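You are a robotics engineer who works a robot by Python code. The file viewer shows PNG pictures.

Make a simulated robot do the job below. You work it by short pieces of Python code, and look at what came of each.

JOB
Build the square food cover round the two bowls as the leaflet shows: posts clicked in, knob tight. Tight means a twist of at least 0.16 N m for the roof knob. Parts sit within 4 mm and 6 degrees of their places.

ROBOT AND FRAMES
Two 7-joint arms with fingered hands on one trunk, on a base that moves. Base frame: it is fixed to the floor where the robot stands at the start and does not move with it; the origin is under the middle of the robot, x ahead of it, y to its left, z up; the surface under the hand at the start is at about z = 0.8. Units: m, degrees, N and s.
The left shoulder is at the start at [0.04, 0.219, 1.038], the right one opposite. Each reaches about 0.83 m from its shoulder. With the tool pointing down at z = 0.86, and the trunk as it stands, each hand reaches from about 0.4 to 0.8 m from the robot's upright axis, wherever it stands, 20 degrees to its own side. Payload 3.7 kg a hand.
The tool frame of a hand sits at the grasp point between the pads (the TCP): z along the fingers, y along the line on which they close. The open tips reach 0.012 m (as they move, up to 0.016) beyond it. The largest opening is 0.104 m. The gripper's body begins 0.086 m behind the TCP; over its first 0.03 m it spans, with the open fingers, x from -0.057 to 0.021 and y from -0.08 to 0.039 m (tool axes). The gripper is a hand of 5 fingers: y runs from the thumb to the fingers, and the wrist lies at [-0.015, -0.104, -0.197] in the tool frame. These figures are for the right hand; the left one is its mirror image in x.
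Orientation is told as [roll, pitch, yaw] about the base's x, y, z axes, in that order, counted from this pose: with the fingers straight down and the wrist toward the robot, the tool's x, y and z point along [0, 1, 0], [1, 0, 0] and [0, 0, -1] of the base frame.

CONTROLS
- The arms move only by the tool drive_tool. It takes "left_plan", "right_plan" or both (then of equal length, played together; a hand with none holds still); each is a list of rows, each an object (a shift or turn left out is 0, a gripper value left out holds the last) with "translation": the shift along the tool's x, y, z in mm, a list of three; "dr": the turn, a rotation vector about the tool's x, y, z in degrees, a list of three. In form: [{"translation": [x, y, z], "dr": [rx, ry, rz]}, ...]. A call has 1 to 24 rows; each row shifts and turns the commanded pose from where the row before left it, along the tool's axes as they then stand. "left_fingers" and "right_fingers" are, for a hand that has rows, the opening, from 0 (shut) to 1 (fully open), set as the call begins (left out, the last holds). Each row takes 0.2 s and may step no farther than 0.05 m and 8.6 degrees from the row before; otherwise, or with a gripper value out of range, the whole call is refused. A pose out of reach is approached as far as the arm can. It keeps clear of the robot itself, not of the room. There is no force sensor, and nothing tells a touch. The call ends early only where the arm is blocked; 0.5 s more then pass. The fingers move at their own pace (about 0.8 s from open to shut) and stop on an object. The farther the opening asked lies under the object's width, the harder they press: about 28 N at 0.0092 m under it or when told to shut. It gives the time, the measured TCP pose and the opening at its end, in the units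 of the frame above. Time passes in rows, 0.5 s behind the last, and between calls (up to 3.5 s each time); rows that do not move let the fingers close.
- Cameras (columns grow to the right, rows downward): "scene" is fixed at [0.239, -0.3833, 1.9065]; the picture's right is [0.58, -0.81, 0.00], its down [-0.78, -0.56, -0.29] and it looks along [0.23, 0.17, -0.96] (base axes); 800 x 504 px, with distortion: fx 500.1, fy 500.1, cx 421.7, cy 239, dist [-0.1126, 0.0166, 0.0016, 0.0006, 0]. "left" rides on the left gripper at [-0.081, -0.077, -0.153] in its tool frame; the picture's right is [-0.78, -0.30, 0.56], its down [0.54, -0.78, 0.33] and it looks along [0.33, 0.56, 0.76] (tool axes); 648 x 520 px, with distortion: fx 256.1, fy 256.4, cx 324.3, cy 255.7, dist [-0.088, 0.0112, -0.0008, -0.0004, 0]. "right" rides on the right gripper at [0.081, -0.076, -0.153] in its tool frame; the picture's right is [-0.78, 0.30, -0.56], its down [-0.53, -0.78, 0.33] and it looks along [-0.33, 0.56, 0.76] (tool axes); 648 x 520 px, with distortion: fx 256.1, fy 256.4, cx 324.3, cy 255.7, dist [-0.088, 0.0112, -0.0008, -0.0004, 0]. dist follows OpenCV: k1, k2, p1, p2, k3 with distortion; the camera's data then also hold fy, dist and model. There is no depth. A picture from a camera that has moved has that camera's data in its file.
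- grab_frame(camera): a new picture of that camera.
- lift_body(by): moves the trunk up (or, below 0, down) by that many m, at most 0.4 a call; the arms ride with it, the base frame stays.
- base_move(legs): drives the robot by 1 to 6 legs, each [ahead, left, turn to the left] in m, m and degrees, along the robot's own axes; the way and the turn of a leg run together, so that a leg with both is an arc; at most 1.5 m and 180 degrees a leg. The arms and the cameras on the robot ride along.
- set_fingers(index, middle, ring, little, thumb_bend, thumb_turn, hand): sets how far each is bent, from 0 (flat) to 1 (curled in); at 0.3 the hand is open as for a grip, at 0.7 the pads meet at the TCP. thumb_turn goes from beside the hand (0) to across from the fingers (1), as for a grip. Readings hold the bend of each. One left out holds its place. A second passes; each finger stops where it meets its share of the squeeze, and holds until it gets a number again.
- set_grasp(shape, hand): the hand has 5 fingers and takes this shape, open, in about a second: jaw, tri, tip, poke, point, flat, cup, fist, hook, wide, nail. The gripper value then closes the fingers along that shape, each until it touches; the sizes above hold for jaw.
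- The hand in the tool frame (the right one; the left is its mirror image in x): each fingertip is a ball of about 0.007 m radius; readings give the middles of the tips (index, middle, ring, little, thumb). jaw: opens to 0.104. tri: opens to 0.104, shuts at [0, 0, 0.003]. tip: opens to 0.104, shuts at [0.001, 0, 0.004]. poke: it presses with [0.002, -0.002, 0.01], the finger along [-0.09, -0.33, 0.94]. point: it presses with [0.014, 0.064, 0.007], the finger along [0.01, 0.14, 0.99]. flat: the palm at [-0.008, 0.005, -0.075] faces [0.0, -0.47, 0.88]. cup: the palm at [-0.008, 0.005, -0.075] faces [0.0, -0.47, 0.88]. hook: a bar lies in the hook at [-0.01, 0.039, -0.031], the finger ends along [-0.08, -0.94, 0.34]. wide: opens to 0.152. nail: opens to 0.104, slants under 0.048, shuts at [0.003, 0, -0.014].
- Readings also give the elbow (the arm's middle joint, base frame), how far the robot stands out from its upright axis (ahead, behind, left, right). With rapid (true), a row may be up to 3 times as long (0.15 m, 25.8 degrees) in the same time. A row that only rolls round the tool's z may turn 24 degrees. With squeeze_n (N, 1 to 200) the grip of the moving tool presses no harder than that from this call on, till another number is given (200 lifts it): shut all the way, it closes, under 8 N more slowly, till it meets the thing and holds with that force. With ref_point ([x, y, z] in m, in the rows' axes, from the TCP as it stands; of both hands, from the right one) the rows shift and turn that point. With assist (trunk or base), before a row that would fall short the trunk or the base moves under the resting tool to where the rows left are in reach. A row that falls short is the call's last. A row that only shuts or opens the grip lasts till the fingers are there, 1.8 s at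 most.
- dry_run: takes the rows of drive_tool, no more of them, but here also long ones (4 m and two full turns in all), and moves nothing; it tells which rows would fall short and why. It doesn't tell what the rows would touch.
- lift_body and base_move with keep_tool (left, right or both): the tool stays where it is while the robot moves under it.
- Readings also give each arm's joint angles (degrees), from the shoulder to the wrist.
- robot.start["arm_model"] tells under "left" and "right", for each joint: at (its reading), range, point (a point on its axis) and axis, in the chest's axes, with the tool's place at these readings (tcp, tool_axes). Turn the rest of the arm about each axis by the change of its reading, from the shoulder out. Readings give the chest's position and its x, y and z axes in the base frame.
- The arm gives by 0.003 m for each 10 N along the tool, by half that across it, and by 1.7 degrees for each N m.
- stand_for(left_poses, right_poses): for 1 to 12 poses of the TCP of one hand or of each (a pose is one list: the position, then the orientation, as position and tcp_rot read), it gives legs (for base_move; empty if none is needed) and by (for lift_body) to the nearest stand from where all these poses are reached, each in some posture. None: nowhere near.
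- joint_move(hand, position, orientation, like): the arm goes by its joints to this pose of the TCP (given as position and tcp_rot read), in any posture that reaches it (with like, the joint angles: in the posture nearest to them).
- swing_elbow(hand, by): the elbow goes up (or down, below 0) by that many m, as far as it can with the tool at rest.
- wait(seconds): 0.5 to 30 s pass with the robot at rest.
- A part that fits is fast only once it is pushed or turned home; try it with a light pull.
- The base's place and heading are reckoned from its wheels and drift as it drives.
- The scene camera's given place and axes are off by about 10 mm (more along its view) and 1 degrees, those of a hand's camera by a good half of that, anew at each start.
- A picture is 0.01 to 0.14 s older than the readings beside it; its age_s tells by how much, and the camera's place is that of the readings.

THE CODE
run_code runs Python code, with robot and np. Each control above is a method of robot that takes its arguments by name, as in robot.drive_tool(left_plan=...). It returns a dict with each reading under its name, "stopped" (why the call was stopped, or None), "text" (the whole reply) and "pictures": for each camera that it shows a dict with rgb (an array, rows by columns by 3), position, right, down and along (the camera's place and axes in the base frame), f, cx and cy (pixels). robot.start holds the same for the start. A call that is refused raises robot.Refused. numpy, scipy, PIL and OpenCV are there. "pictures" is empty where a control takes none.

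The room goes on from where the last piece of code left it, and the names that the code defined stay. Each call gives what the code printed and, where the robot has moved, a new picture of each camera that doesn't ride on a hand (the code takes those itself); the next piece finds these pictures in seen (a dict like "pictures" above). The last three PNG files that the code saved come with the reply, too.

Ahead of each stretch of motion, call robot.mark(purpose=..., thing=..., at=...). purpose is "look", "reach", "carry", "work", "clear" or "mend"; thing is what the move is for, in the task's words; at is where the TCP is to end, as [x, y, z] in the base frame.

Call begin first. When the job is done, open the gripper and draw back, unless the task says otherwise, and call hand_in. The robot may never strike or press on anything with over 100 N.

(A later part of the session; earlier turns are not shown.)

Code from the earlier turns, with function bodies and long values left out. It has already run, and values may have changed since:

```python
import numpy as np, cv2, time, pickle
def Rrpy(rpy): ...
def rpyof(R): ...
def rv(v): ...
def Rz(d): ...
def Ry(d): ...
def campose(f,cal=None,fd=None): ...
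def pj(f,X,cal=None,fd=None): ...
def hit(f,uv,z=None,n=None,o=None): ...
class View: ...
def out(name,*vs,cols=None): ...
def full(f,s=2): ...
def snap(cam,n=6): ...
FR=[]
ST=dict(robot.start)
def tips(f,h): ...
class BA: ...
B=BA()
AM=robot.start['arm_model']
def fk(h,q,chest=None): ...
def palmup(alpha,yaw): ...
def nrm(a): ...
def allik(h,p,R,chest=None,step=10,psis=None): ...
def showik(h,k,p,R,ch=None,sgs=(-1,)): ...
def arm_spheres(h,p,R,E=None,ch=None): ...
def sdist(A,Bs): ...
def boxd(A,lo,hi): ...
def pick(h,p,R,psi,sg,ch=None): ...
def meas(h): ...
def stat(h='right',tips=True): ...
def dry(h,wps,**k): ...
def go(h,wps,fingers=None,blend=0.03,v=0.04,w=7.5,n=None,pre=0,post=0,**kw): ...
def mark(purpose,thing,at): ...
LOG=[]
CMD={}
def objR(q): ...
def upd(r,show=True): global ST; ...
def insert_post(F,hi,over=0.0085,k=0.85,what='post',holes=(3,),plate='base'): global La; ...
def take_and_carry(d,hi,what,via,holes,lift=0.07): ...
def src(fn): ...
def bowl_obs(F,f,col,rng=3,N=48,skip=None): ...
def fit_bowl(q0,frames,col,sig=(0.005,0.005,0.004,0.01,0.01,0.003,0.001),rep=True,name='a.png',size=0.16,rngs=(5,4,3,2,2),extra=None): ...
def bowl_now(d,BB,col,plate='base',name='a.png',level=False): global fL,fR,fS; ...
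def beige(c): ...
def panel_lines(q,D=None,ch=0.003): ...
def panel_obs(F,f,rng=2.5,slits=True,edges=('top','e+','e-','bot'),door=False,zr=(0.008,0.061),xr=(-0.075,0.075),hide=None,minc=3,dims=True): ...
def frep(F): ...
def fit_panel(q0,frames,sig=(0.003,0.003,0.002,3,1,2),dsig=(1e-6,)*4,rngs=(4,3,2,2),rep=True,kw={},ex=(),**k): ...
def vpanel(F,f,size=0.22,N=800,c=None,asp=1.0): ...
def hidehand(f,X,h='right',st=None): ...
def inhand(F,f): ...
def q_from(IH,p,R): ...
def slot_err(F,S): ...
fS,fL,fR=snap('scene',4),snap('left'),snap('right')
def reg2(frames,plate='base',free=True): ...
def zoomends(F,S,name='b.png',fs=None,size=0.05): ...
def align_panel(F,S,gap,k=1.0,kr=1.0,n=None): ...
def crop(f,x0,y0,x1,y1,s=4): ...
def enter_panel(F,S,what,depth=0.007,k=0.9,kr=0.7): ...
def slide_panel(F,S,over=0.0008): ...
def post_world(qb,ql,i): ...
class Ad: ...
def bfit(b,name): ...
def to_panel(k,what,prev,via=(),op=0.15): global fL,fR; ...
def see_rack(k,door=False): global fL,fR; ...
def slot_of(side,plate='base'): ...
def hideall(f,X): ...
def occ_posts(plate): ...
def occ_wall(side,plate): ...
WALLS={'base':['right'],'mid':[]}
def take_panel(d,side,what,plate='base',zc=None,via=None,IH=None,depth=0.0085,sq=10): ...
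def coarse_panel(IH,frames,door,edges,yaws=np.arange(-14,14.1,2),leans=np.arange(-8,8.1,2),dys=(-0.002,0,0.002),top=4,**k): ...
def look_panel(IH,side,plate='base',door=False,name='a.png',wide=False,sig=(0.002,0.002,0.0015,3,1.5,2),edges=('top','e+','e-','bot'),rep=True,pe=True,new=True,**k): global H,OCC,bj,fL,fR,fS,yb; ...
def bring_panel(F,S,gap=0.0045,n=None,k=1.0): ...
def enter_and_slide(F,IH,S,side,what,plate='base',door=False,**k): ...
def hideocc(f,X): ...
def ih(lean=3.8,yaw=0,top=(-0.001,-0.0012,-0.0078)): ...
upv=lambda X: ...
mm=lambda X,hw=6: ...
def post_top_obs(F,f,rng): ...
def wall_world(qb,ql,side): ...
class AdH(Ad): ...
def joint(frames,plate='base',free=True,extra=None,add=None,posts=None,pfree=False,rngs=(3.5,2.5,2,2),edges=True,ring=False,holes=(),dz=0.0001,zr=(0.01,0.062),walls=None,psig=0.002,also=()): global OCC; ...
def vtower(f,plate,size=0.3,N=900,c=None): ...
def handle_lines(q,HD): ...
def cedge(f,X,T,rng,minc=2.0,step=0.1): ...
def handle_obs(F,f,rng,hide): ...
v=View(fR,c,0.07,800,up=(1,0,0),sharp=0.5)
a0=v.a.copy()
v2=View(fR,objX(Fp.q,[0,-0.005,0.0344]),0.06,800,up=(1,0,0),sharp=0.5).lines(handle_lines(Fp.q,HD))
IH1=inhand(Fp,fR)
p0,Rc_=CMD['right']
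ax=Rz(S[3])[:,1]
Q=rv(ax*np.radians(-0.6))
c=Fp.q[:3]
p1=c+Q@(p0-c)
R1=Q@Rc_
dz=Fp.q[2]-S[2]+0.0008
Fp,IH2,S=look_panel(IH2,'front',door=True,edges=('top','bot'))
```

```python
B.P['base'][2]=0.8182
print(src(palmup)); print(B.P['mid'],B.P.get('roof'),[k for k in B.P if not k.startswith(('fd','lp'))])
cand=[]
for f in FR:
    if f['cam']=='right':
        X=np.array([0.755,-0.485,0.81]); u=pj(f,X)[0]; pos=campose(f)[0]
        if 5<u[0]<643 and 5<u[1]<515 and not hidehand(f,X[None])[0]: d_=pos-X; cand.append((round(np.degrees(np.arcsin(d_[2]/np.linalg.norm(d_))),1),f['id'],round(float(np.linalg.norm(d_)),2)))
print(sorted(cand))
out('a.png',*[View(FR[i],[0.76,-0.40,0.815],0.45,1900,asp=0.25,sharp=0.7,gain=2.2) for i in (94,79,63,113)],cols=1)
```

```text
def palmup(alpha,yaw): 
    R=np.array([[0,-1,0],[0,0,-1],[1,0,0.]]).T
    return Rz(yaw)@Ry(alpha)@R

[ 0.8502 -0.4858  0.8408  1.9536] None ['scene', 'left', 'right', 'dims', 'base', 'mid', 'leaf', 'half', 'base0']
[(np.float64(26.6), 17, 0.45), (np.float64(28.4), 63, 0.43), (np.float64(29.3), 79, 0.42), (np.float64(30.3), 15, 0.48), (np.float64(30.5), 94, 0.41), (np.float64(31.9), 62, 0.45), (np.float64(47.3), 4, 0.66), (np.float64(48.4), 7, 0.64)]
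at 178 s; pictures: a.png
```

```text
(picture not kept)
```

```python
v=View(FR[94],[0.76,-0.40,0.815],0.45,1900,asp=0.25)
qm=B.P['mid']
for uv in [(1068,246),(1112,246),(1498,251),(1550,251),(650,242),(698,242),(232,239),(272,239)]:
    X=hit(FR[94],v.uv(*uv),z=0.8); print(X,(Rz(qm[3]).T@(X-qm[:3]))[:2].round(4))
for u_ in (1000,1300,1600):
    n=Rz(qm[3])[:,0]; o=qm[:3]-n*0.1003
    print([hit(FR[94],v.uv(u_,y),n=n,o=o)[2].round(4) for y in ((170,236) if u_==1000 else (173,239) if u_==1300 else (176,241))])
for yaw in (-30,-20,-10,0):
    for al in (-10,0,10):
        R=palmup(al,yaw); p=np.array([0.775,-0.486-np.tan(np.radians(yaw))*0.075,0.859]); showik('right','pick %d %d'%(yaw,al),p,R)
for yaw in (60,75,90):
    for al in (-10,0,10):
        R=palmup(al,yaw); p=np.r_[B.P['base'][:2],0.935]-Rz(yaw)@[0.078,0,0]; showik('right','place %d %d'%(yaw,al),p,R)
print(AM['right']['range'])
```

```text
[ 0.7834 -0.4285  0.8   ] [-0.0648  0.0595]
[ 0.784  -0.4396  0.8   ] [-0.0646  0.0484]
[ 0.7868 -0.5363  0.8   ] [-0.065  -0.0483]
[ 0.7875 -0.5493  0.8   ] [-0.0648 -0.0614]
[ 0.7795 -0.3228  0.8   ] [-0.0651  0.1653]
[ 0.7802 -0.335   0.8   ] [-0.0648  0.1531]
[ 0.7752 -0.2165  0.8   ] [-0.0658  0.2717]
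[ 0.7757 -0.2266  0.8   ] [-0.0656  0.2615]
[np.float64(0.84), np.float64(0.8231)]
[np.float64(0.84), np.float64(0.8231)]
[np.float64(0.84), np.float64(0.8234)]
pick -30 -10: [-1] psi 0..140 best m43 psi40 q[45, 25, -27, 45, -13, -35, -123]  
pick -30 0: [-1] psi 0..140 best m43 psi60 q[54, 32, -48, 45, 14, -43, -125]  
pick -30 10: [-1] psi 0..140 best m37 psi70 q[63, 33, -61, 39, 36, -47, -134]  
pick -20 -10: [-1] psi 20..140 best m44 psi60 q[47, 36, -43, 46, 8, -24, -128]  
pick -20 0: [-1] psi 20..140 best m43 psi90 q[64, 41, -80, 45, 38, -28, -125]  
pick -20 10: [-1] psi 30..140 best m31 psi110 q[78, 39, -106, 39, 75, -29, -141]  
pick -10 -10: [-1] psi 0..140 best m39 psi90 q[58, 43, -75, 41, 34, -7, -130]  
pick -10 0: [-1] psi 0..130 best m20 psi120 q[77, 43, -115, 41, 86, -9, -152]  
pick -10 10: [-1] psi 0..140 best m13 psi0 q[55, 21, 15, 34, 14, -50, 159]  
pick 0 -10: [-1] psi 0..150 best m24 psi0 q[50, 25, 20, 26, 56, -34, 114]  
pick 0 0: [-1] psi 0..150 best m25 psi0 q[54, 26, 18, 27, 38, -42, 131]  
pick 0 10: [-1] psi 0..130 best m12 psi0 q[64, 27, 12, 14, 28, -46, 137]  
place 60 -10: [-1] psi 0..180 best m47 psi60 q[1, 54, 3, 97, 109, -64, 114]  
place 60 0: [-1] psi 10..170 best m44 psi60 q[5, 56, 1, 100, 100, -69, 124]  
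place 60 10: [-1] psi 10..170 best m41 psi80 q[20, 73, -25, 103, 105, -59, 131]  
place 75 -10: [-1] psi 10..100 best m38 psi70 q[27, 60, -26, 76, 126, -75, 95]  
place 75 0: [-1] psi 20..170 best m39 psi70 q[30, 62, -28, 81, 116, -76, 104]  
place 75 10: [-1] psi 20..170 best m43 psi80 q[46, 68, -48, 85, 115, -72, 109]  
place 90 -10: [-1] psi 30..110 best m23 psi80 q[57, 53, -60, 49, 136, -92, 77]  
place 90 0: [-1] psi 30..110 best m27 psi80 q[60, 56, -62, 58, 128, -88, 84]  
place 90 10: [-1] psi 30..160 best m34 psi90 q[73, 60, -80, 65, 128, -81, 88]  
[[-66.0, 170.0], [-23.0, 147.0], [-147.0, 147.0], [2.0, 144.0], [-164.0, 164.0], [-115.0, 115.0], [-172.0, 172.0]]
at 178 s; pictures: none, as the robot has not moved
```

```python
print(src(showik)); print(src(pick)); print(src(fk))
s=allik('right',np.array([0.775,-0.459,0.859]),palmup(0,-20))
for x in s: print(round(x[0]),x[1],x[2].round(2),x[3].round(0))
```

```text
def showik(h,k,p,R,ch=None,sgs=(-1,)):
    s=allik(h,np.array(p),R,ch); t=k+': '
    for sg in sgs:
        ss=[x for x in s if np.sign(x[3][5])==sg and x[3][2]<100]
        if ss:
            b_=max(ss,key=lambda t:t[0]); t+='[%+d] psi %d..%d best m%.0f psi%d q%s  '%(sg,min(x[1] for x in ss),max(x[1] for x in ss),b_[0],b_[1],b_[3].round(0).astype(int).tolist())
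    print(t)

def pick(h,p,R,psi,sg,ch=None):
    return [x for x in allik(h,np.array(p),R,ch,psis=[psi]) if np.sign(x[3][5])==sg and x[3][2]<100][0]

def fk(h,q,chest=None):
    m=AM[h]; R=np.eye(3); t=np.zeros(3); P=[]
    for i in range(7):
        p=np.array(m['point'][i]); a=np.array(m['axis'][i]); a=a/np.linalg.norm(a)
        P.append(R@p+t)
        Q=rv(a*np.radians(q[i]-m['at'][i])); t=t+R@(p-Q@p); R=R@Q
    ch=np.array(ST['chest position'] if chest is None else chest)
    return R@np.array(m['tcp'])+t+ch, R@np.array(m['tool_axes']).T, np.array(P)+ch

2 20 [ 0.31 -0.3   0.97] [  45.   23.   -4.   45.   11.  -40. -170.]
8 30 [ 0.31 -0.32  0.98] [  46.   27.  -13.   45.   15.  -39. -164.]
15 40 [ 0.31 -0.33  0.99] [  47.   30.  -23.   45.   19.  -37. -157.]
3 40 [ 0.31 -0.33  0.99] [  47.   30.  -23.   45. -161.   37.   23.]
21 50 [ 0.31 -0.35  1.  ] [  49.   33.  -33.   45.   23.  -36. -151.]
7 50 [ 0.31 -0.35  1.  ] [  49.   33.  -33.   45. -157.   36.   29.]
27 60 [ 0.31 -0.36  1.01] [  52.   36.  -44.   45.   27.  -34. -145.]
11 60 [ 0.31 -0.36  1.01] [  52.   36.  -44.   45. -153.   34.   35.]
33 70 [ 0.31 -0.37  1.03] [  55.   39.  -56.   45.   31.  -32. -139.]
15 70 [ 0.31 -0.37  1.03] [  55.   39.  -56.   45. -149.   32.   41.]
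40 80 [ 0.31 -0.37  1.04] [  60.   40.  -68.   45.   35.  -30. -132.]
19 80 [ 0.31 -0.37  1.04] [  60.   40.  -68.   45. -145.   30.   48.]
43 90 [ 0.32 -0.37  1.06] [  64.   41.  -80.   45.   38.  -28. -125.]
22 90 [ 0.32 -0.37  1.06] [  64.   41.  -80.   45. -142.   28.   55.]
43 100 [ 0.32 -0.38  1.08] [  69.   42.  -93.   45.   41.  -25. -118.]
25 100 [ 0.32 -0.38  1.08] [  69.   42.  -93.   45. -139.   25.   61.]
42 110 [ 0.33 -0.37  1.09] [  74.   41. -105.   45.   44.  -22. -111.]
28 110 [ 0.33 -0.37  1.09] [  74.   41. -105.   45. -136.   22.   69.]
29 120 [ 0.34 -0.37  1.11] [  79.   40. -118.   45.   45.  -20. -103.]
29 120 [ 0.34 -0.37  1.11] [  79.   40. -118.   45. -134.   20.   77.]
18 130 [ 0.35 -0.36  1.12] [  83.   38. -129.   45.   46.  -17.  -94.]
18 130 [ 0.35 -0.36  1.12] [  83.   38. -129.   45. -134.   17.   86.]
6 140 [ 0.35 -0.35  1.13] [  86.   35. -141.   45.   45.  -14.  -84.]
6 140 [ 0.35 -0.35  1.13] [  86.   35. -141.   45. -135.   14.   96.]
at 178 s; pictures: none, as the robot has not moved
```

```python
print(ST.get('extent') , [k for k in ST if 'left' not in k and 'right' not in k])
for k in ST:
    if 'stand' in k or 'ahead' in k: print(k,ST[k])
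for yaw in (-18,0):
  for back in (0,0.05):
    for al in (0,10):
        R=palmup(al,yaw); p=np.r_[B.P['base'][:2],0.935]-Rz(yaw)@[0.078+back,0,0]
        s=[x for x in allik('right',p,R,psis=[30,50,70,90]) if x[3][5]<0]
        print(yaw,back,al,p.round(3),[(x[1],round(x[0]),x[3].round(0).astype(int).tolist()) for x in s])
for yaw,back in ((-18,0),(-18,0.05),(72,0),(72,0.05)):
    R=palmup(5,yaw); p=np.r_[B.P['base'][:2],0.935]-Rz(yaw)@[0.078+back,0,0]
    r=robot.stand_for(right_poses=[list(map(float,np.r_[p,rpyof(R)]))]); print(yaw,back,r['text'][:200])
```

```text
None ['stopped', 'text', 'clock', 'robot x, y, heading', 'stands out', 'chest position', 'chest axes', 'pictures', 'arm_model']
stands out [0.472, 0.345, 0.503, 0.544]
-18 0 0 [ 0.49  -0.164  0.935] [(30, 8, [13, 23, -40, 136, -20, -102, -127]), (50, 8, [28, 35, -56, 136, -9, -107, -107]), (70, 7, [49, 42, -79, 136, 3, -108, -87]), (90, 8, [73, 42, -104, 136, 15, -105, -68])]
-18 0 10 [ 0.49  -0.164  0.935] [(30, 2, [19, 21, -35, 136, -7, -113, -128]), (50, 2, [33, 34, -51, 136, 7, -113, -108]), (70, 7, [53, 43, -73, 136, 20, -108, -88]), (90, 8, [77, 44, -99, 136, 31, -100, -70])]
-18 0.05 0 [ 0.442 -0.148  0.935] [(30, 2, [12, 25, -49, 142, -26, -109, -122])]
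-18 0.05 10 [ 0.442 -0.148  0.935] [(90, 1, [78, 39, -104, 143, 31, -108, -61])]
0 0 0 [ 0.486 -0.188  0.935] [(30, 1, [-3, 27, -16, 143, 1, -82, -149]), (50, 1, [5, 44, -29, 143, 3, -81, -129]), (70, 1, [24, 58, -52, 143, 4, -80, -110]), (90, 1, [60, 64, -92, 143, 5, -79, -90])]
0 0 10 [ 0.486 -0.188  0.935] [(30, 2, [6, 27, -16, 142, 11, -98, -149]), (50, 2, [15, 44, -29, 142, 18, -93, -131]), (70, 2, [33, 58, -52, 142, 22, -87, -112]), (90, 2, [69, 64, -91, 142, 25, -79, -94])]
0 0.05 0 [ 0.436 -0.188  0.935] []
0 0.05 10 [ 0.436 -0.188  0.935] []
-18 0 legs: []
by: 0.0
-18 0.05 legs: []
by: 0.0
72 0 legs: []
by: 0.0
72 0.05 legs: []
by: 0.0
at 178 s; pictures: scene
```

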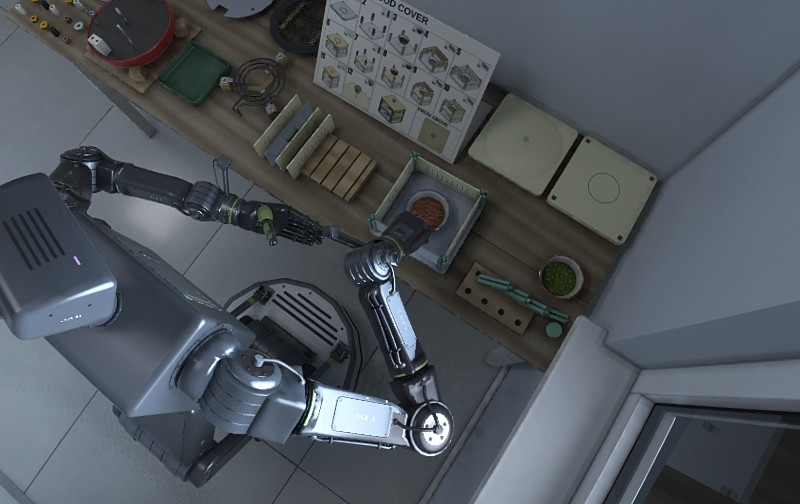

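```python
def obstacles(top=0.897):
    c=B.P['base'][:2]
    return {'tower':([c[0]-0.108,c[1]-0.108,0.8],[c[0]+0.108,c[1]+0.108,top]),'table':([0.42,-0.62,0.5],[1.0,1.0,0.8]),'sill':([-1,-0.8,0.95],[0.53,-0.57,0.985]),'wall':([-1,-0.9,0],[1.2,-0.61,2]),'back':([0.96,-1,0],[1.2,1,2]),
            'bowl':([0.562,-0.561,0.8],[0.662,-0.461,0.841]),'posts':([0.45,-0.58,0.8],[0.55,-0.34,0.86]),'rack':([0.455,0.12,0.8],[0.63,0.24,0.876]),'leaf':([0.74,-0.16,0.8],[0.96,0.3,1.09])}
def clear_q(qs,top=0.897,chest=None):
    pL,RL=meas('left'); SL=arm_spheres('left',pL,RL,np.array(ST['left_elbow'])); res={}
    for i,q in enumerate(qs):
        p,R,P=fk('right',q,chest); A=arm_spheres('right',p,R,P[3])
        for k,(lo,hi) in obstacles(top).items(): res.setdefault(k,[]).append(boxd(A,lo,hi))
        res.setdefault('left',[]).append(sdist(A,SL))
    return {k:(round(float(min(v)),3),int(np.argmin(v))) for k,v in res.items()}
pS=np.array([0.50,-0.25,0.985]); RS=Rrpy([0,-5,0])
s=[x for x in allik('right',pS,RS,psis=[50,60,70]) if x[3][5]<0]; print([(x[1],x[3].round(0)) for x in s]); q0=s[1][3]
for pE,al in (([0.70,-0.432,0.93],3),([0.70,-0.432,0.96],3)):
    for psi in (60,80):
        q1=pick('right',pE,palmup(al,-20),psi,1)[3]; print(psi,q1.round(0))
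        qs=[q0+(q1-q0)*t for t in np.linspace(0,1,21)]; print(clear_q(qs))
print(np.array([fk('right',q)[0] for q in qs[::2]]).round(3))
```

```text
[(50, array([ 29.,  51., -11., 128.,  45., -95.,  36.])), (60, array([ 33.,  60., -20., 128.,  49., -88.,  42.])), (70, array([ 42.,  68., -33., 128.,  52., -81.,  48.]))]
60 [  40.   49.  -33.   83. -153.   59.   42.]
{'tower': (0.016, 18), 'table': (0.049, 20), 'sill': (0.07, 0), 'wall': (0.1, 0), 'back': (0.217, 17), 'bowl': (0.038, 20), 'posts': (0.065, 20), 'rack': (0.347, 15), 'leaf': (0.028, 14), 'left': (0.208, 0)}
80 [  56.   58.  -62.   83. -147.   52.   56.]
{'tower': (-0.003, 18), 'table': (0.049, 20), 'sill': (0.07, 0), 'wall': (0.1, 0), 'back': (0.228, 17), 'bowl': (0.038, 20), 'posts': (0.065, 20), 'rack': (0.315, 15), 'leaf': (0.022, 14), 'left': (0.208, 0)}
60 [  43.   51.  -34.   85. -151.   62.   41.]
{'tower': (0.034, 18), 'table': (0.079, 20), 'sill': (0.07, 0), 'wall': (0.1, 0), 'back': (0.22, 17), 'bowl': (0.059, 20), 'posts': (0.089, 20), 'rack': (0.35, 15), 'leaf': (0.029, 15), 'left': (0.208, 0)}
80 [  60.   60.  -63.   85. -144.   55.   55.]
{'tower': (0.014, 18), 'table': (0.079, 20), 'sill': (0.07, 0), 'wall': (0.1, 0), 'back': (0.23, 18), 'bowl': (0.059, 20), 'posts': (0.089, 20), 'rack': (0.318, 15), 'leaf': (0.025, 15), 'left': (0.208, 0)}
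[[ 0.5   -0.25   0.985]
 [ 0.577 -0.279  1.03 ]
 [ 0.629 -0.299  1.088]
 [ 0.657 -0.3    1.143]
 [ 0.67  -0.279  1.179]
 [ 0.677 -0.246  1.181]
 [ 0.685 -0.219  1.148]
 [ 0.696 -0.219  1.088]
 [ 0.707 -0.258  1.022]
 [ 0.71  -0.334  0.972]
 [ 0.7   -0.432  0.96 ]]
at 178 s; pictures: none, as the robot has not moved
```

```python
def dev(qs):
    P=np.array([fk('right',q)[0] for q in qs]); a,b_=P[0],P[-1]; u=nrm(b_-a); t=np.clip((P-a)@u,0,np.linalg.norm(b_-a))
    return round(float(np.linalg.norm(P-a-t[:,None]*u,axis=1).max()),3),round(float(P[:,2].min()),3)
def leafd(A):
    q=B.P['leaf']; R=Rz(q[3])@Ry(q[4]); Xl=(A[:,:3]-q[:3])@R
    return boxd(np.c_[Xl,A[:,3]],[0,0,0],[0.01,0.44,0.33])
print(B.P['leaf'])
for pS,RS in (([0.50,-0.25,0.985],Rrpy([0,-5,0])),([0.55,-0.30,0.99],Rrpy([0,-20,0])),([0.58,-0.33,1.0],Rrpy([0,-30,-10]))):
    q0=pick('right',pS,RS,55,-1)[3]
    for pE,al,yw in (([0.70,-0.44,1.00],3,-20),([0.70,-0.45,1.02],-5,-15),([0.72,-0.45,0.98],0,-15)):
        q1=pick('right',pE,palmup(al,yw),60,1)[3]
        qs=[q0+(q1-q0)*t for t in np.linspace(0,1,31)]; c=clear_q(qs)
        ld=min(leafd(arm_spheres('right',*fk('right',q)[:2])) for q in qs)
        print(pS,pE,q0.round(0),q1.round(0),'dev',dev(qs),{k:c[k][0] for k in('tower','sill','wall','back')},'leaf %.3f'%ld)
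```

```text
[ 0.7082 -0.1594  0.808   1.7459 30.0935]
[0.5, -0.25, 0.985] [0.7, -0.44, 1.0] [ 31.  56. -15. 128.  47. -92.  39.] [  48.   53.  -34.   86. -147.   66.   39.] dev (0.264, 0.985) {'tower': 0.062, 'sill': 0.075, 'wall': 0.111, 'back': 0.219} leaf 0.115
[0.5, -0.25, 0.985] [0.7, -0.45, 1.02] [ 31.  56. -15. 128.  47. -92.  39.] [  41.   56.  -28.   88. -147.   56.   35.] dev (0.248, 0.985) {'tower': 0.068, 'sill': 0.075, 'wall': 0.091, 'back': 0.219} leaf 0.141
[0.5, -0.25, 0.985] [0.72, -0.45, 0.98] [ 31.  56. -15. 128.  47. -92.  39.] [  46.   52.  -34.   79. -145.   55.   32.] dev (0.252, 0.98) {'tower': 0.068, 'sill': 0.075, 'wall': 0.089, 'back': 0.197} leaf 0.119
[0.55, -0.3, 0.99] [0.7, -0.44, 1.0] [ 17.  57.  -3. 123.  40. -70.  31.] [  48.   53.  -34.   86. -147.   66.   39.] dev (0.22, 0.99) {'tower': 0.054, 'sill': 0.067, 'wall': 0.106, 'back': 0.225} leaf 0.118
[0.55, -0.3, 0.99] [0.7, -0.45, 1.02] [ 17.  57.  -3. 123.  40. -70.  31.] [  41.   56.  -28.   88. -147.   56.   35.] dev (0.207, 0.99) {'tower': 0.057, 'sill': 0.067, 'wall': 0.091, 'back': 0.224} leaf 0.145
[0.55, -0.3, 0.99] [0.72, -0.45, 0.98] [ 17.  57.  -3. 123.  40. -70.  31.] [  46.   52.  -34.   79. -145.   55.   32.] dev (0.206, 0.98) {'tower': 0.057, 'sill': 0.067, 'wall': 0.089, 'back': 0.204} leaf 0.125
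[0.58, -0.33, 1.0] [0.7, -0.44, 1.0] [ 16.  55.  -5. 122.  22. -65.  42.] [  48.   53.  -34.   86. -147.   66.   39.] dev (0.203, 1.0) {'tower': 0.052, 'sill': 0.072, 'wall': 0.111, 'back': 0.225} leaf 0.116
[0.58, -0.33, 1.0] [0.7, -0.45, 1.02] [ 16.  55.  -5. 122.  22. -65.  42.] [  41.   56.  -28.   88. -147.   56.   35.] dev (0.193, 1.0) {'tower': 0.061, 'sill': 0.072, 'wall': 0.091, 'back': 0.224} leaf 0.142
[0.58, -0.33, 1.0] [0.72, -0.45, 0.98] [ 16.  55.  -5. 122.  22. -65.  42.] [  46.   52.  -34.   79. -145.   55.   32.] dev (0.187, 0.98) {'tower': 0.061, 'sill': 0.072, 'wall': 0.089, 'back': 0.204} leaf 0.121
at 178 s; pictures: none, as the robot has not moved
```

```python
WALLS['base']=['right','back','left','front']
pS=np.array([0.61,-0.345,1.01]); RS=Rrpy([0,-38,-10]); pE=np.array([0.715,-0.447,0.985]); RE=palmup(0,-18)
p0,Rc_=CMD['right']
wps=[(p0+[0,0,0.045],Rc_,0.022),(pS,RS,0.045)]
dry('right',wps,blend=0.02,w=8.3)
mark('clear','clear door',p0+[0,0,0.045]); go('right',[(p0+[0,0,0.002],Rc_)],n=1,post=1,fingers=0.16)
mark('reach','middle plate',[0.775,-0.459,0.859])
go('right',wps,blend=0.02,w=8.3); stat()
q0=np.array(ST['right_joint angles']); q1=pick('right',pE,RE,60,1)[3]
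qs=[q0+(q1-q0)*t for t in np.linspace(0,1,31)]; print(q1.round(0),dev(qs),clear_q(qs))
fS,fL,fR=snap('scene',4),snap('left'),snap('right')
out('a.png',View(fL,B.P['base'][:3]+[0,0,0.03],0.3,900,sharp=0.7),View(fS,B.P['base'][:3]+[0,0,0.03],0.3,900,up=(1,0,0),sharp=0.7)); out('b.png',full(fR,2))
```

```text
dry 8 every row is in reach
right t=181.1 [ 0.6108 -0.3437  1.0099] [-0.1, -37.6, -9.9] err mm [ 0.8  1.3 -0.1] deg [-0.01  0.41  0.04] gap 0.0173 elb [0.1568, -0.4647, 1.0408] q [20, 65, -18, 117, 14, -52, 58] chest [0.0516, 0.0378, 1.1627]
   bend [0.64, 0.63, 0.95, 0.96, 0.64, 1.0] tips [[9.5, 14.9, 3.6], [-9.7, 16.0, 3.6], [-25.5, -7.0, -55.9], [-35.9, -7.9, -62.4], [0.4, -16.5, 3.2]]
[  46.   52.  -34.   82. -148.   58.   37.] (0.145, 0.985) {'tower': (0.053, 26), 'table': (0.103, 30), 'sill': (0.059, 0), 'wall': (0.085, 0), 'back': (0.213, 26), 'bowl': (0.077, 30), 'posts': (0.101, 0), 'rack': (0.379, 21), 'leaf': (0.058, 19), 'left': (0.244, 0)}
at 181 s; pictures: scene, a.png, b.png
```

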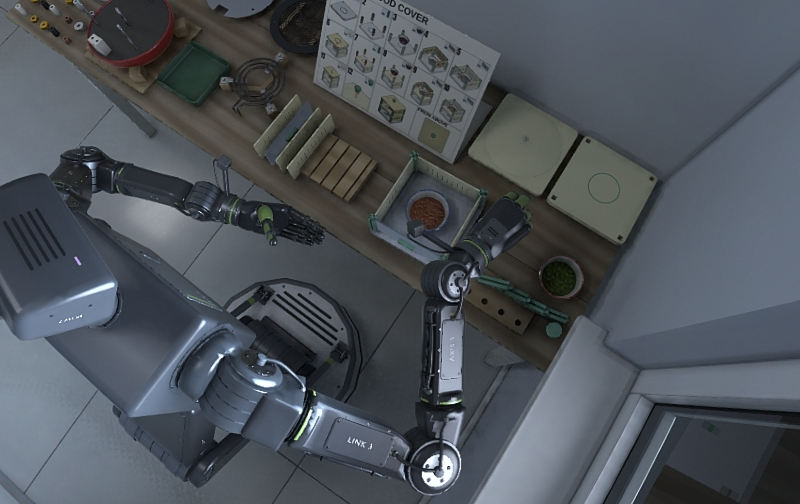

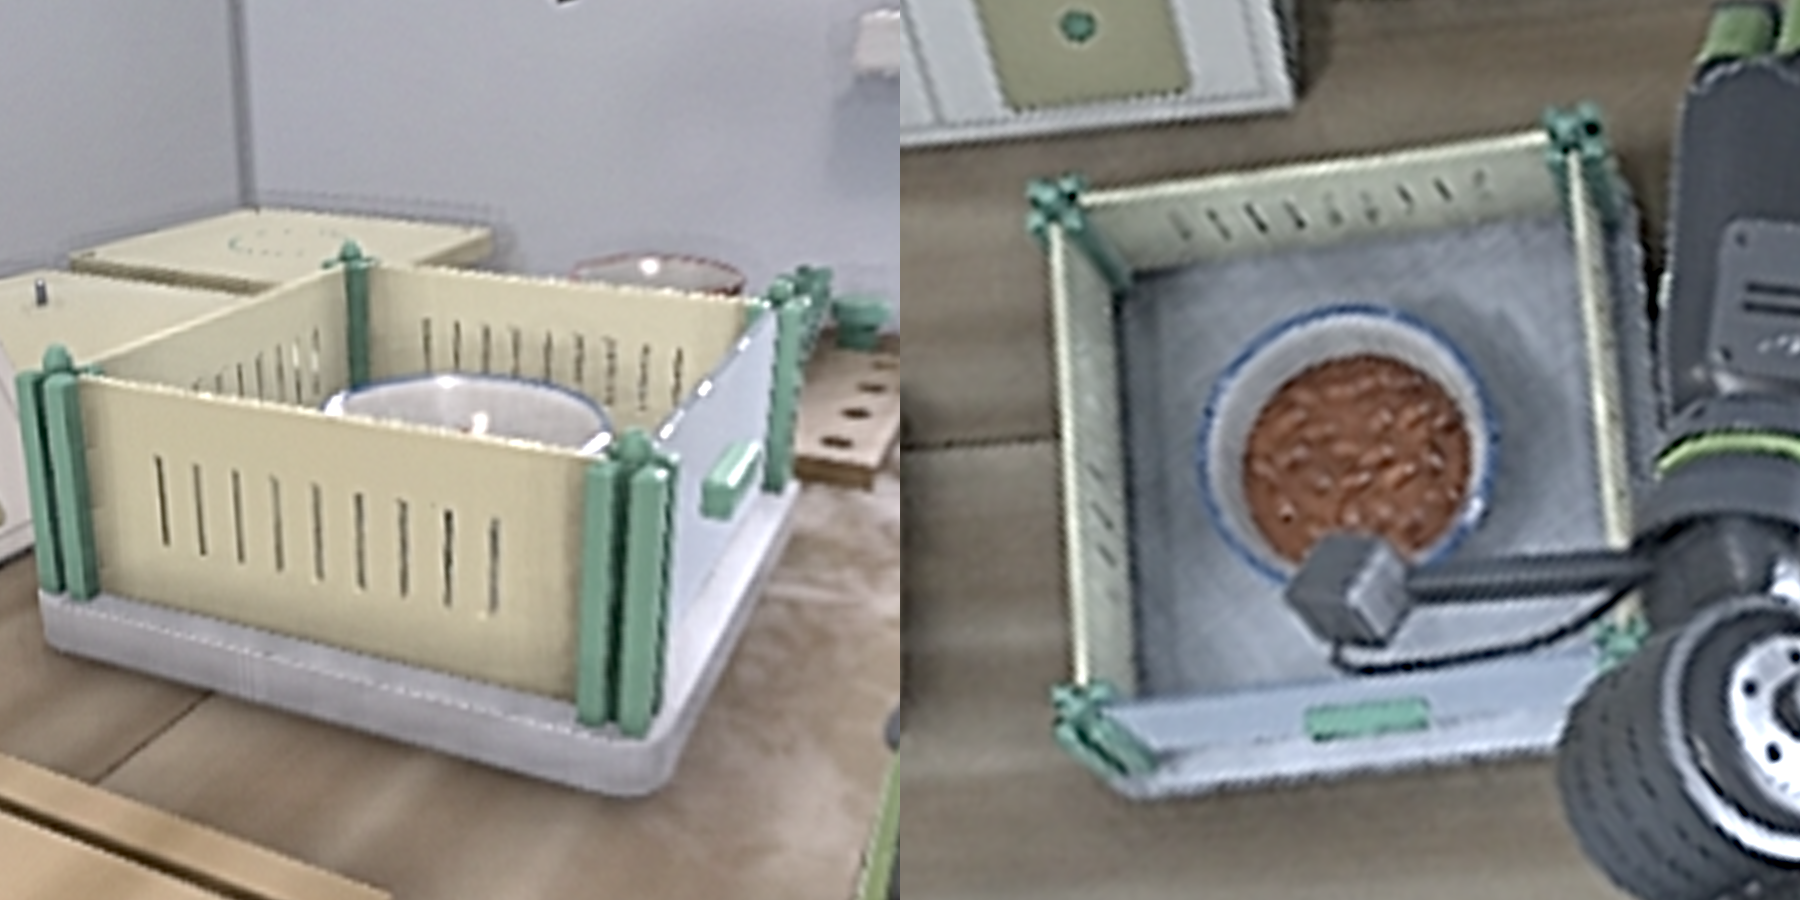

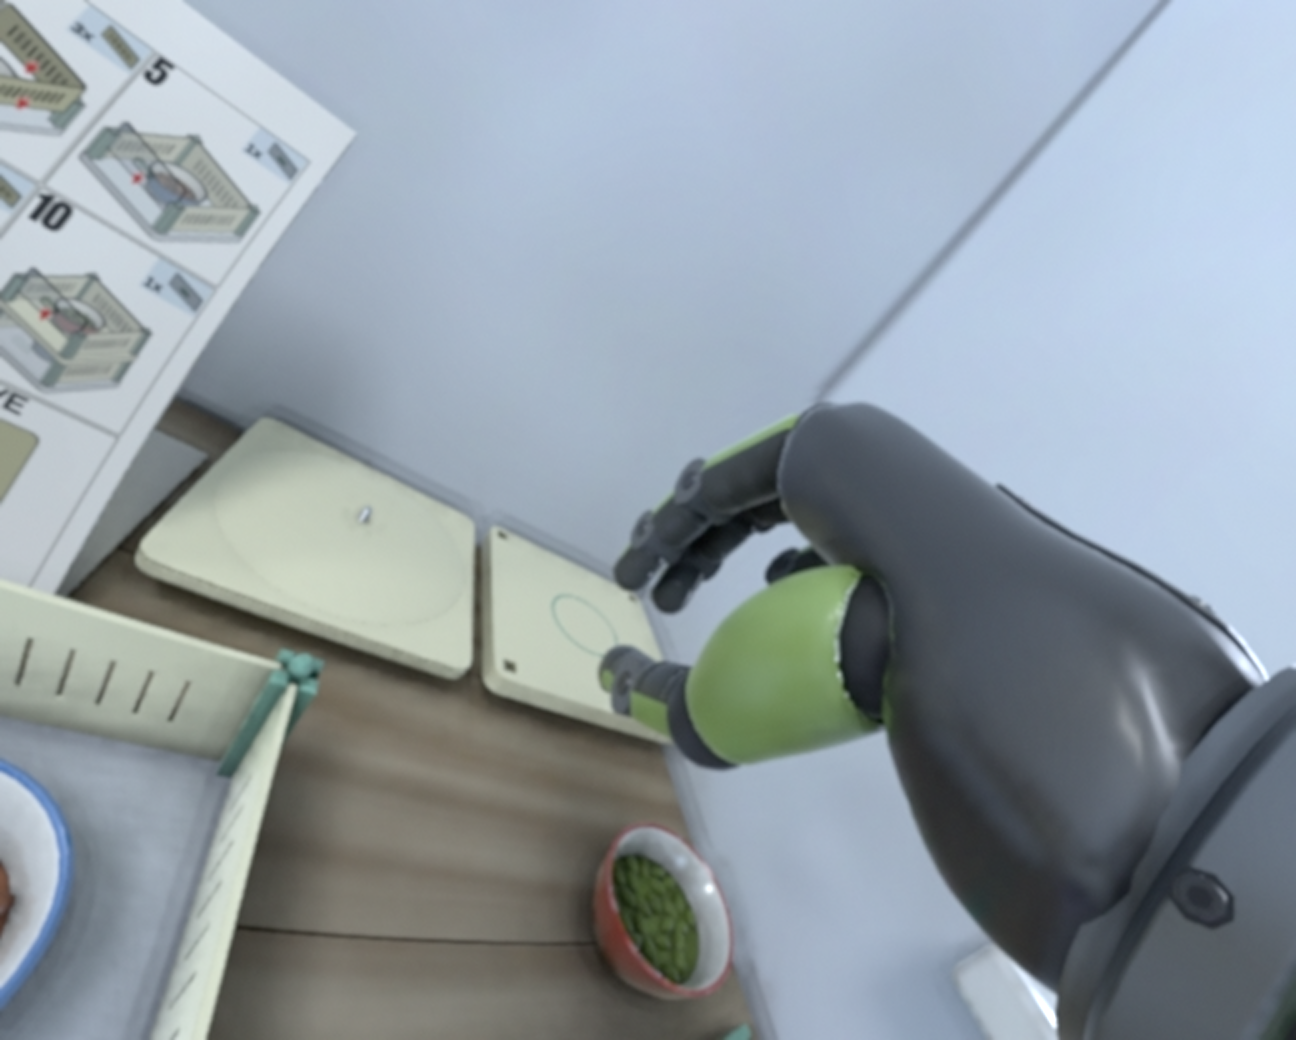

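```python
fRa=fR
r=upd(robot.joint_move(hand='right',position=list(map(float,pE)),orientation=list(map(float,rpyof(RE))),like=list(map(float,q1))))
CMD['right']=(pE.copy(),RE.copy()); stat()
r=upd(robot.set_fingers(index=0.38,middle=0.38,ring=0.38,little=0.38,thumb_bend=0.8,thumb_turn=1.0,hand='right')); stat()
fS,fL,fR=snap('scene',4),snap('left'),snap('right')
out('a.png',View(fL,pE+[-0.05,0,0],0.3,1000,sharp=0.7).ball(tips(fR,'right')),full(fR,1.5))
```

```text
right t=185.9 [ 0.7139 -0.4479  0.9852] [85.3, 89.9, -112.5] err mm [-1.1 -0.9  0.2] deg [-0.09  0.04  0.2 ] gap 0.0173 elb [0.2489, -0.4258, 1.0335] q [46, 52, -34, 83, -148, 59, 37] chest [0.0521, 0.0382, 1.1614]
   bend [0.64, 0.63, 0.95, 0.96, 0.64, 1.0] tips [[9.5, 14.9, 3.6], [-9.7, 16.0, 3.6], [-25.3, -6.7, -55.2], [-35.9, -7.9, -62.4], [0.4, -16.5, 3.2]]
right t=187.1 [ 0.7139 -0.4478  0.9851] [80.9, 89.9, -117.3] err mm [-1.1 -0.8  0.1] deg [-0.09  0.05 -0.2 ] gap 0.0131 elb [0.2489, -0.4258, 1.0335] q [46, 52, -34, 83, -148, 59, 37] chest [0.0521, 0.0382, 1.1614]
   bend [0.46, 0.5, 0.89, 0.9, 0.8, 1.0] tips [[6.5, 37.1, 4.9], [-10.7, 32.7, 4.4], [-25.9, -5.3, -44.8], [-37.8, -7.5, -51.5], [4.3, 10.7, -4.8]]
at 187 s; pictures: scene, a.png
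```

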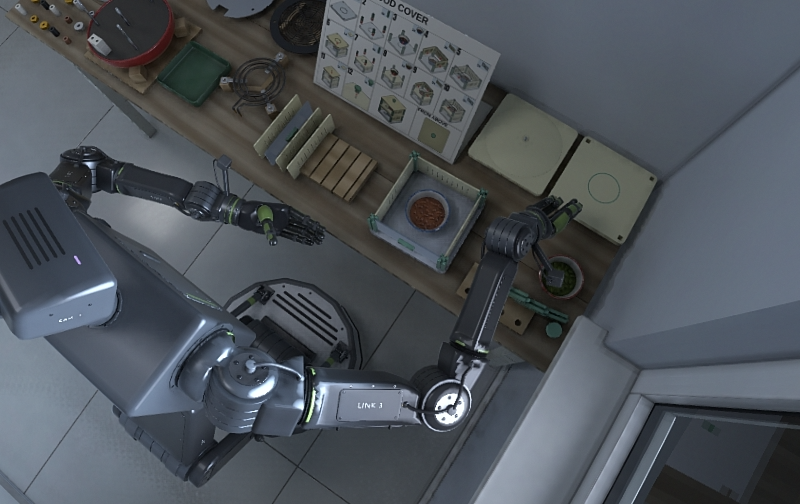

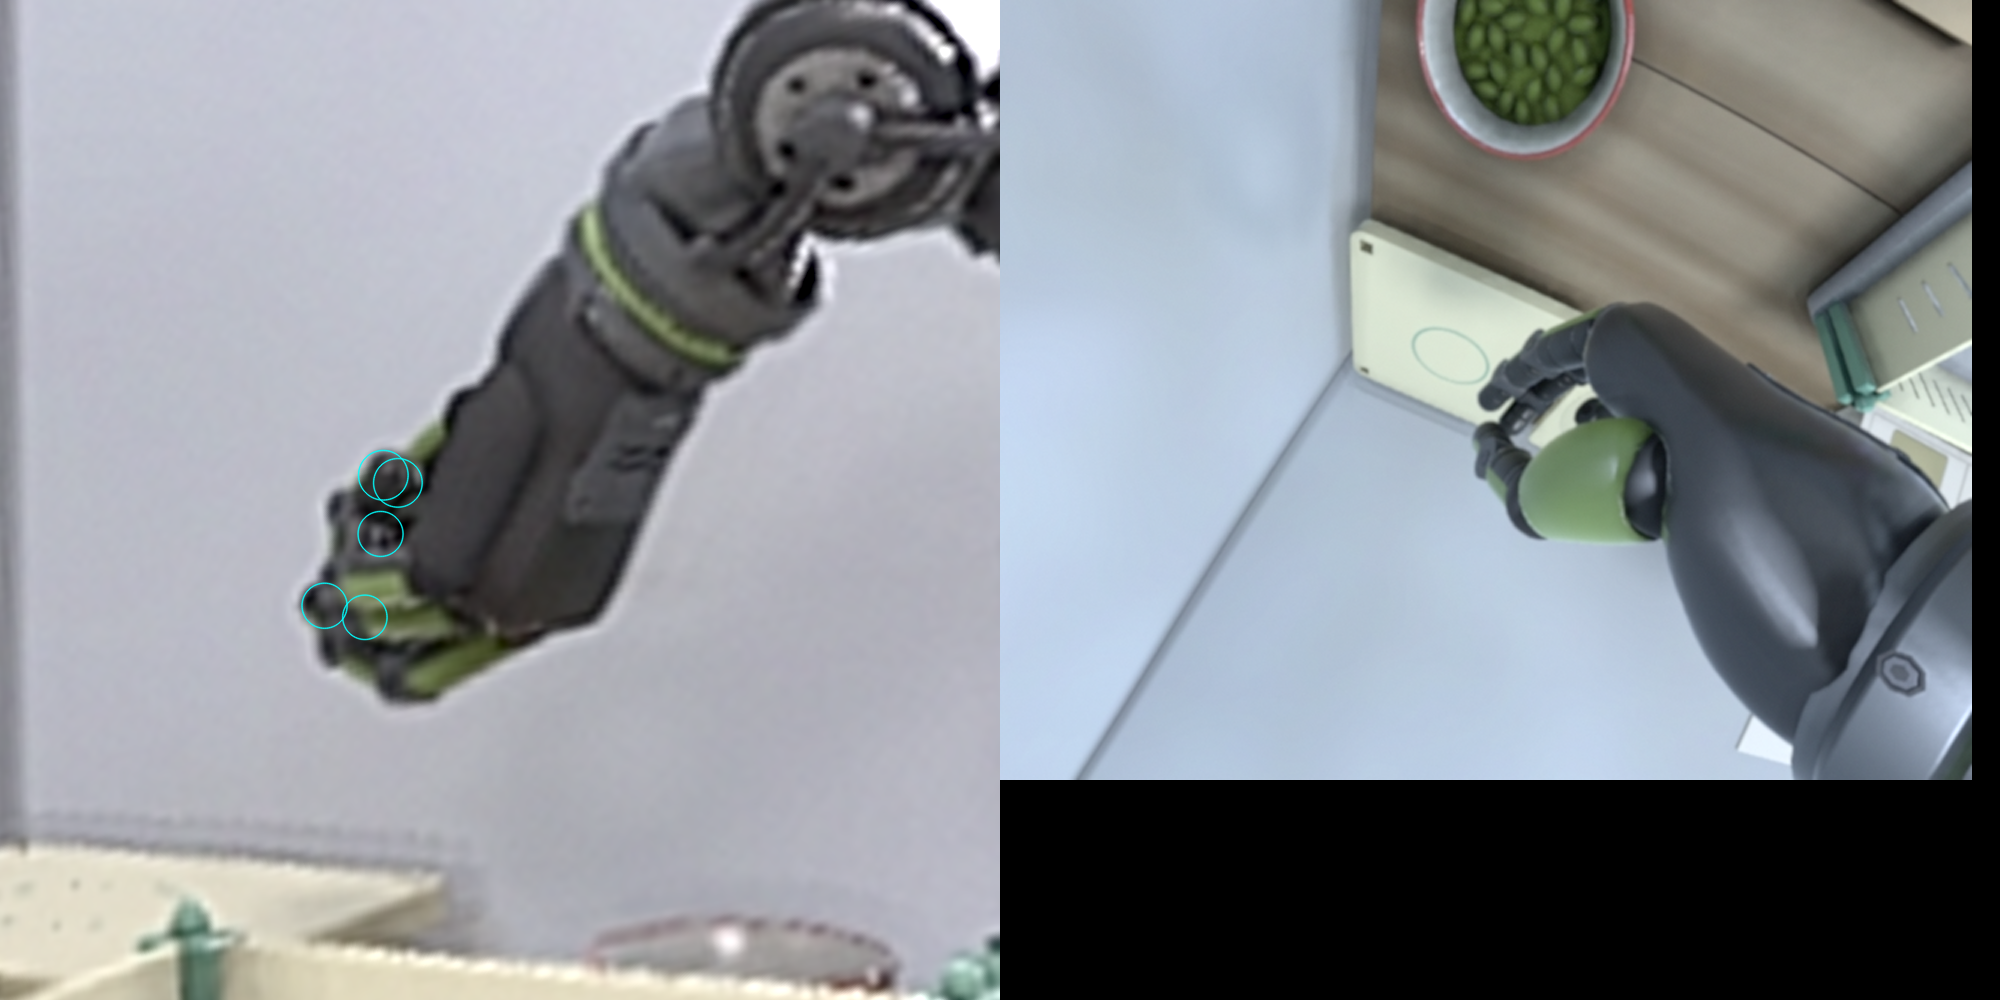

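```python
r=robot.grab_frame(camera='right'); print(list(r.keys())); print(r['text'][:1500])
fR=snap('right',2); out('a.png',full(fR,1.5))
print(LOG[-1]['text'][:1500])
```

```text
['stopped', 'text', 'taken', 'pictures']
taken
clock: 187.1
left_position: [0.3427, -0.018, 0.9371]
left_tcp_rot: [-114.8, 41.0, -25.2]
left_finger_gap: 0.1039
left_shape: jaw
left_bend: [0.3, 0.3, 0.3, 0.3, 0.3, 0.97]
left_fingertips: [[-0.0063, 0.0578, 0.0021], [0.0111, 0.0589, 0.005], [0.0278, 0.0597, 0.0007], [0.0434, 0.0581, -0.0186], [0.0004, -0.0583, 0.0017]]
left_joint angles: [19.1, 45.2, -65.7, 127.2, -133.2, 9.5, -55.8]
left_elbow: [0.1767, 0.4709, 0.9448]
right_position: [0.7139, -0.4478, 0.9851]
right_tcp_rot: [80.9, 89.9, -117.3]
right_finger_gap: 0.0131
right_shape: fingers
right_bend: [0.46, 0.5, 0.89, 0.9, 0.8, 1.0]
right_fingertips: [[0.0065, 0.0371, 0.0049], [-0.0107, 0.0327, 0.0044], [-0.0259, -0.0053, -0.0448], [-0.0378, -0.0075, -0.0515], [0.0043, 0.0107, -0.0048]]
right_joint angles: [45.7, 52.1, -33.8, 82.6, -148.2, 58.6, 37.1]
right_elbow: [0.2489, -0.4258, 1.0335]
trunk travel left (down, up): [-0.399, 0.072]
robot x, y, heading: [0.0512, 0.0398, -0.4]
stands out: [0.684, 0.344, 0.503, 0.537]
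chest position: [0.0521, 0.0382, 1.1614]
chest axes: [[1.0, -0.0005, -0.0014], [0.0005, 1.0, 0.001], [0.0014, -0.001, 1.0]]
at 187 s; pictures: a.png
```

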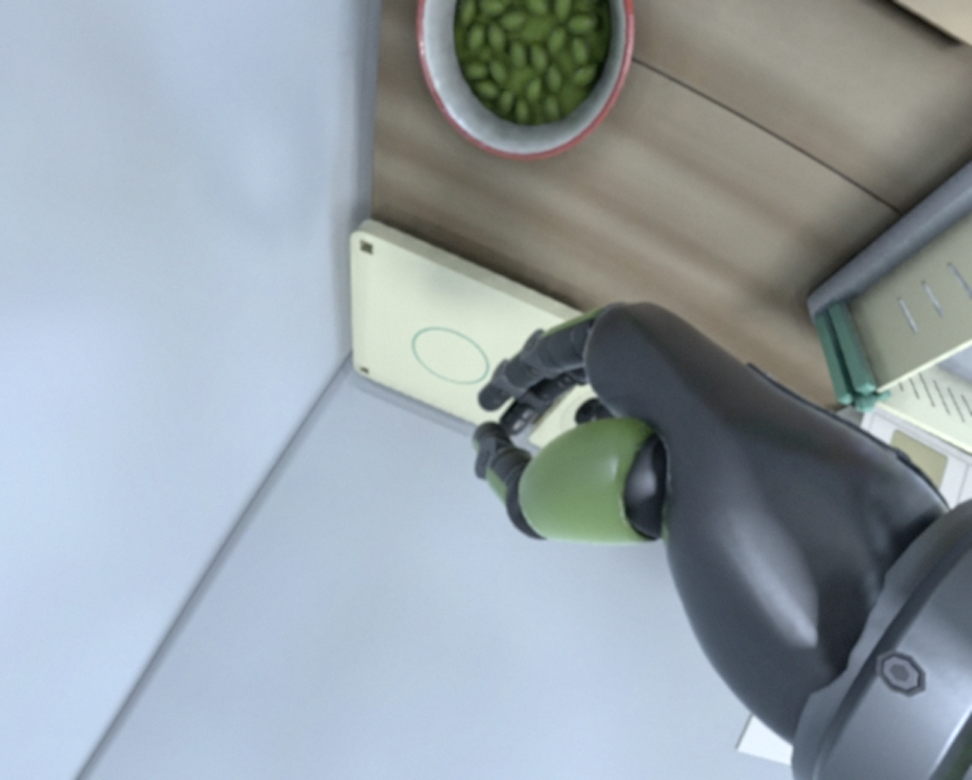

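```python
b=joint([fS,fR,fRa],'mid',ring=True,holes=(0,1,2,3),rngs=(3,2,2),dz=0.0005) if False else None
qm=B.P['mid']; psi_h=-18; al=-9
Rp=palmup(al,psi_h); u=Rz(psi_h)[:,0]; exh=Rp[:,0]; xc=-0.023
tipm=np.array([-0.011,0.059,0.004])
Tm=qm[:3]+u*(-0.0644)+exh*(-0.011-xc); Tm[2]=0.8135
pIn=Tm-Rp@tipm; pPre=pIn-u*0.05-exh*0.010; print(pIn,pPre)
hovp=pPre+[0,0,0.04]
dry('right',[(hovp,Rp),(pPre,Rp),(pIn,Rp)],blend=0)
go('right',[(hovp,Rp)],v=0.025,squeeze_n=200); stat()
r=upd(robot.set_fingers(index=0.3,middle=0.3,ring=0.3,little=0.3,thumb_bend=0.78,thumb_turn=1.0,hand='right')); stat()
fS,fL,fR=snap('scene',4),snap('left'),snap('right')
out('a.png',View(fL,hovp+[-0.03,0,-0.03],0.22,1000,sharp=0.7).ball(tips(fR,'right')),full(fR,1.5))
```

```text
[ 0.7693 -0.4837  0.8711] [ 0.7248 -0.4587  0.8711]
dry 5 right hand would fall short: row 3 (row 3: joint 5 at its end (1 is at the shoulder); short by 0.011 m and 1.0 degrees; another posture of the arm reaches the last pose; with assist the robot looks for a place from which the rows are in reach)
right t=188.4 [ 0.7242 -0.4589  0.9129] [179.6, 81.0, -18.4] err mm [-0.6 -0.2  1.8] deg [-0.06  0.02 -0.  ] gap 0.0241 elb [0.2367, -0.409, 1.002] q [38, 49, -37, 74, -164, 38, 50] chest [0.0533, 0.0382, 1.1616]
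   bend [0.38, 0.38, 0.66, 0.76, 0.81, 1.0] tips [[5.4, 49.2, 4.4], [-10.8, 49.4, 4.3], [-26.9, 22.9, -15.2], [-37.6, 6.7, -28.5], [4.3, 10.7, -4.8]]
right t=189.7 [ 0.7243 -0.4589  0.9131] [179.4, 81.1, -18.6] err mm [-0.5 -0.2  2. ] deg [-0.06  0.12 -0.01] gap 0.0342 elb [0.2387, -0.4136, 1.0012] q [38, 49, -37, 74, -164, 38, 49] chest [0.0534, 0.0383, 1.1616]
   bend [0.32, 0.3, 0.44, 0.59, 0.79, 1.0] tips [[5.5, 56.1, 4.0], [-11.1, 59.2, 3.8], [-27.3, 41.7, -3.1], [-37.7, 27.4, -16.5], [3.2, 6.9, -3.7]]
at 190 s; pictures: scene, a.png
```

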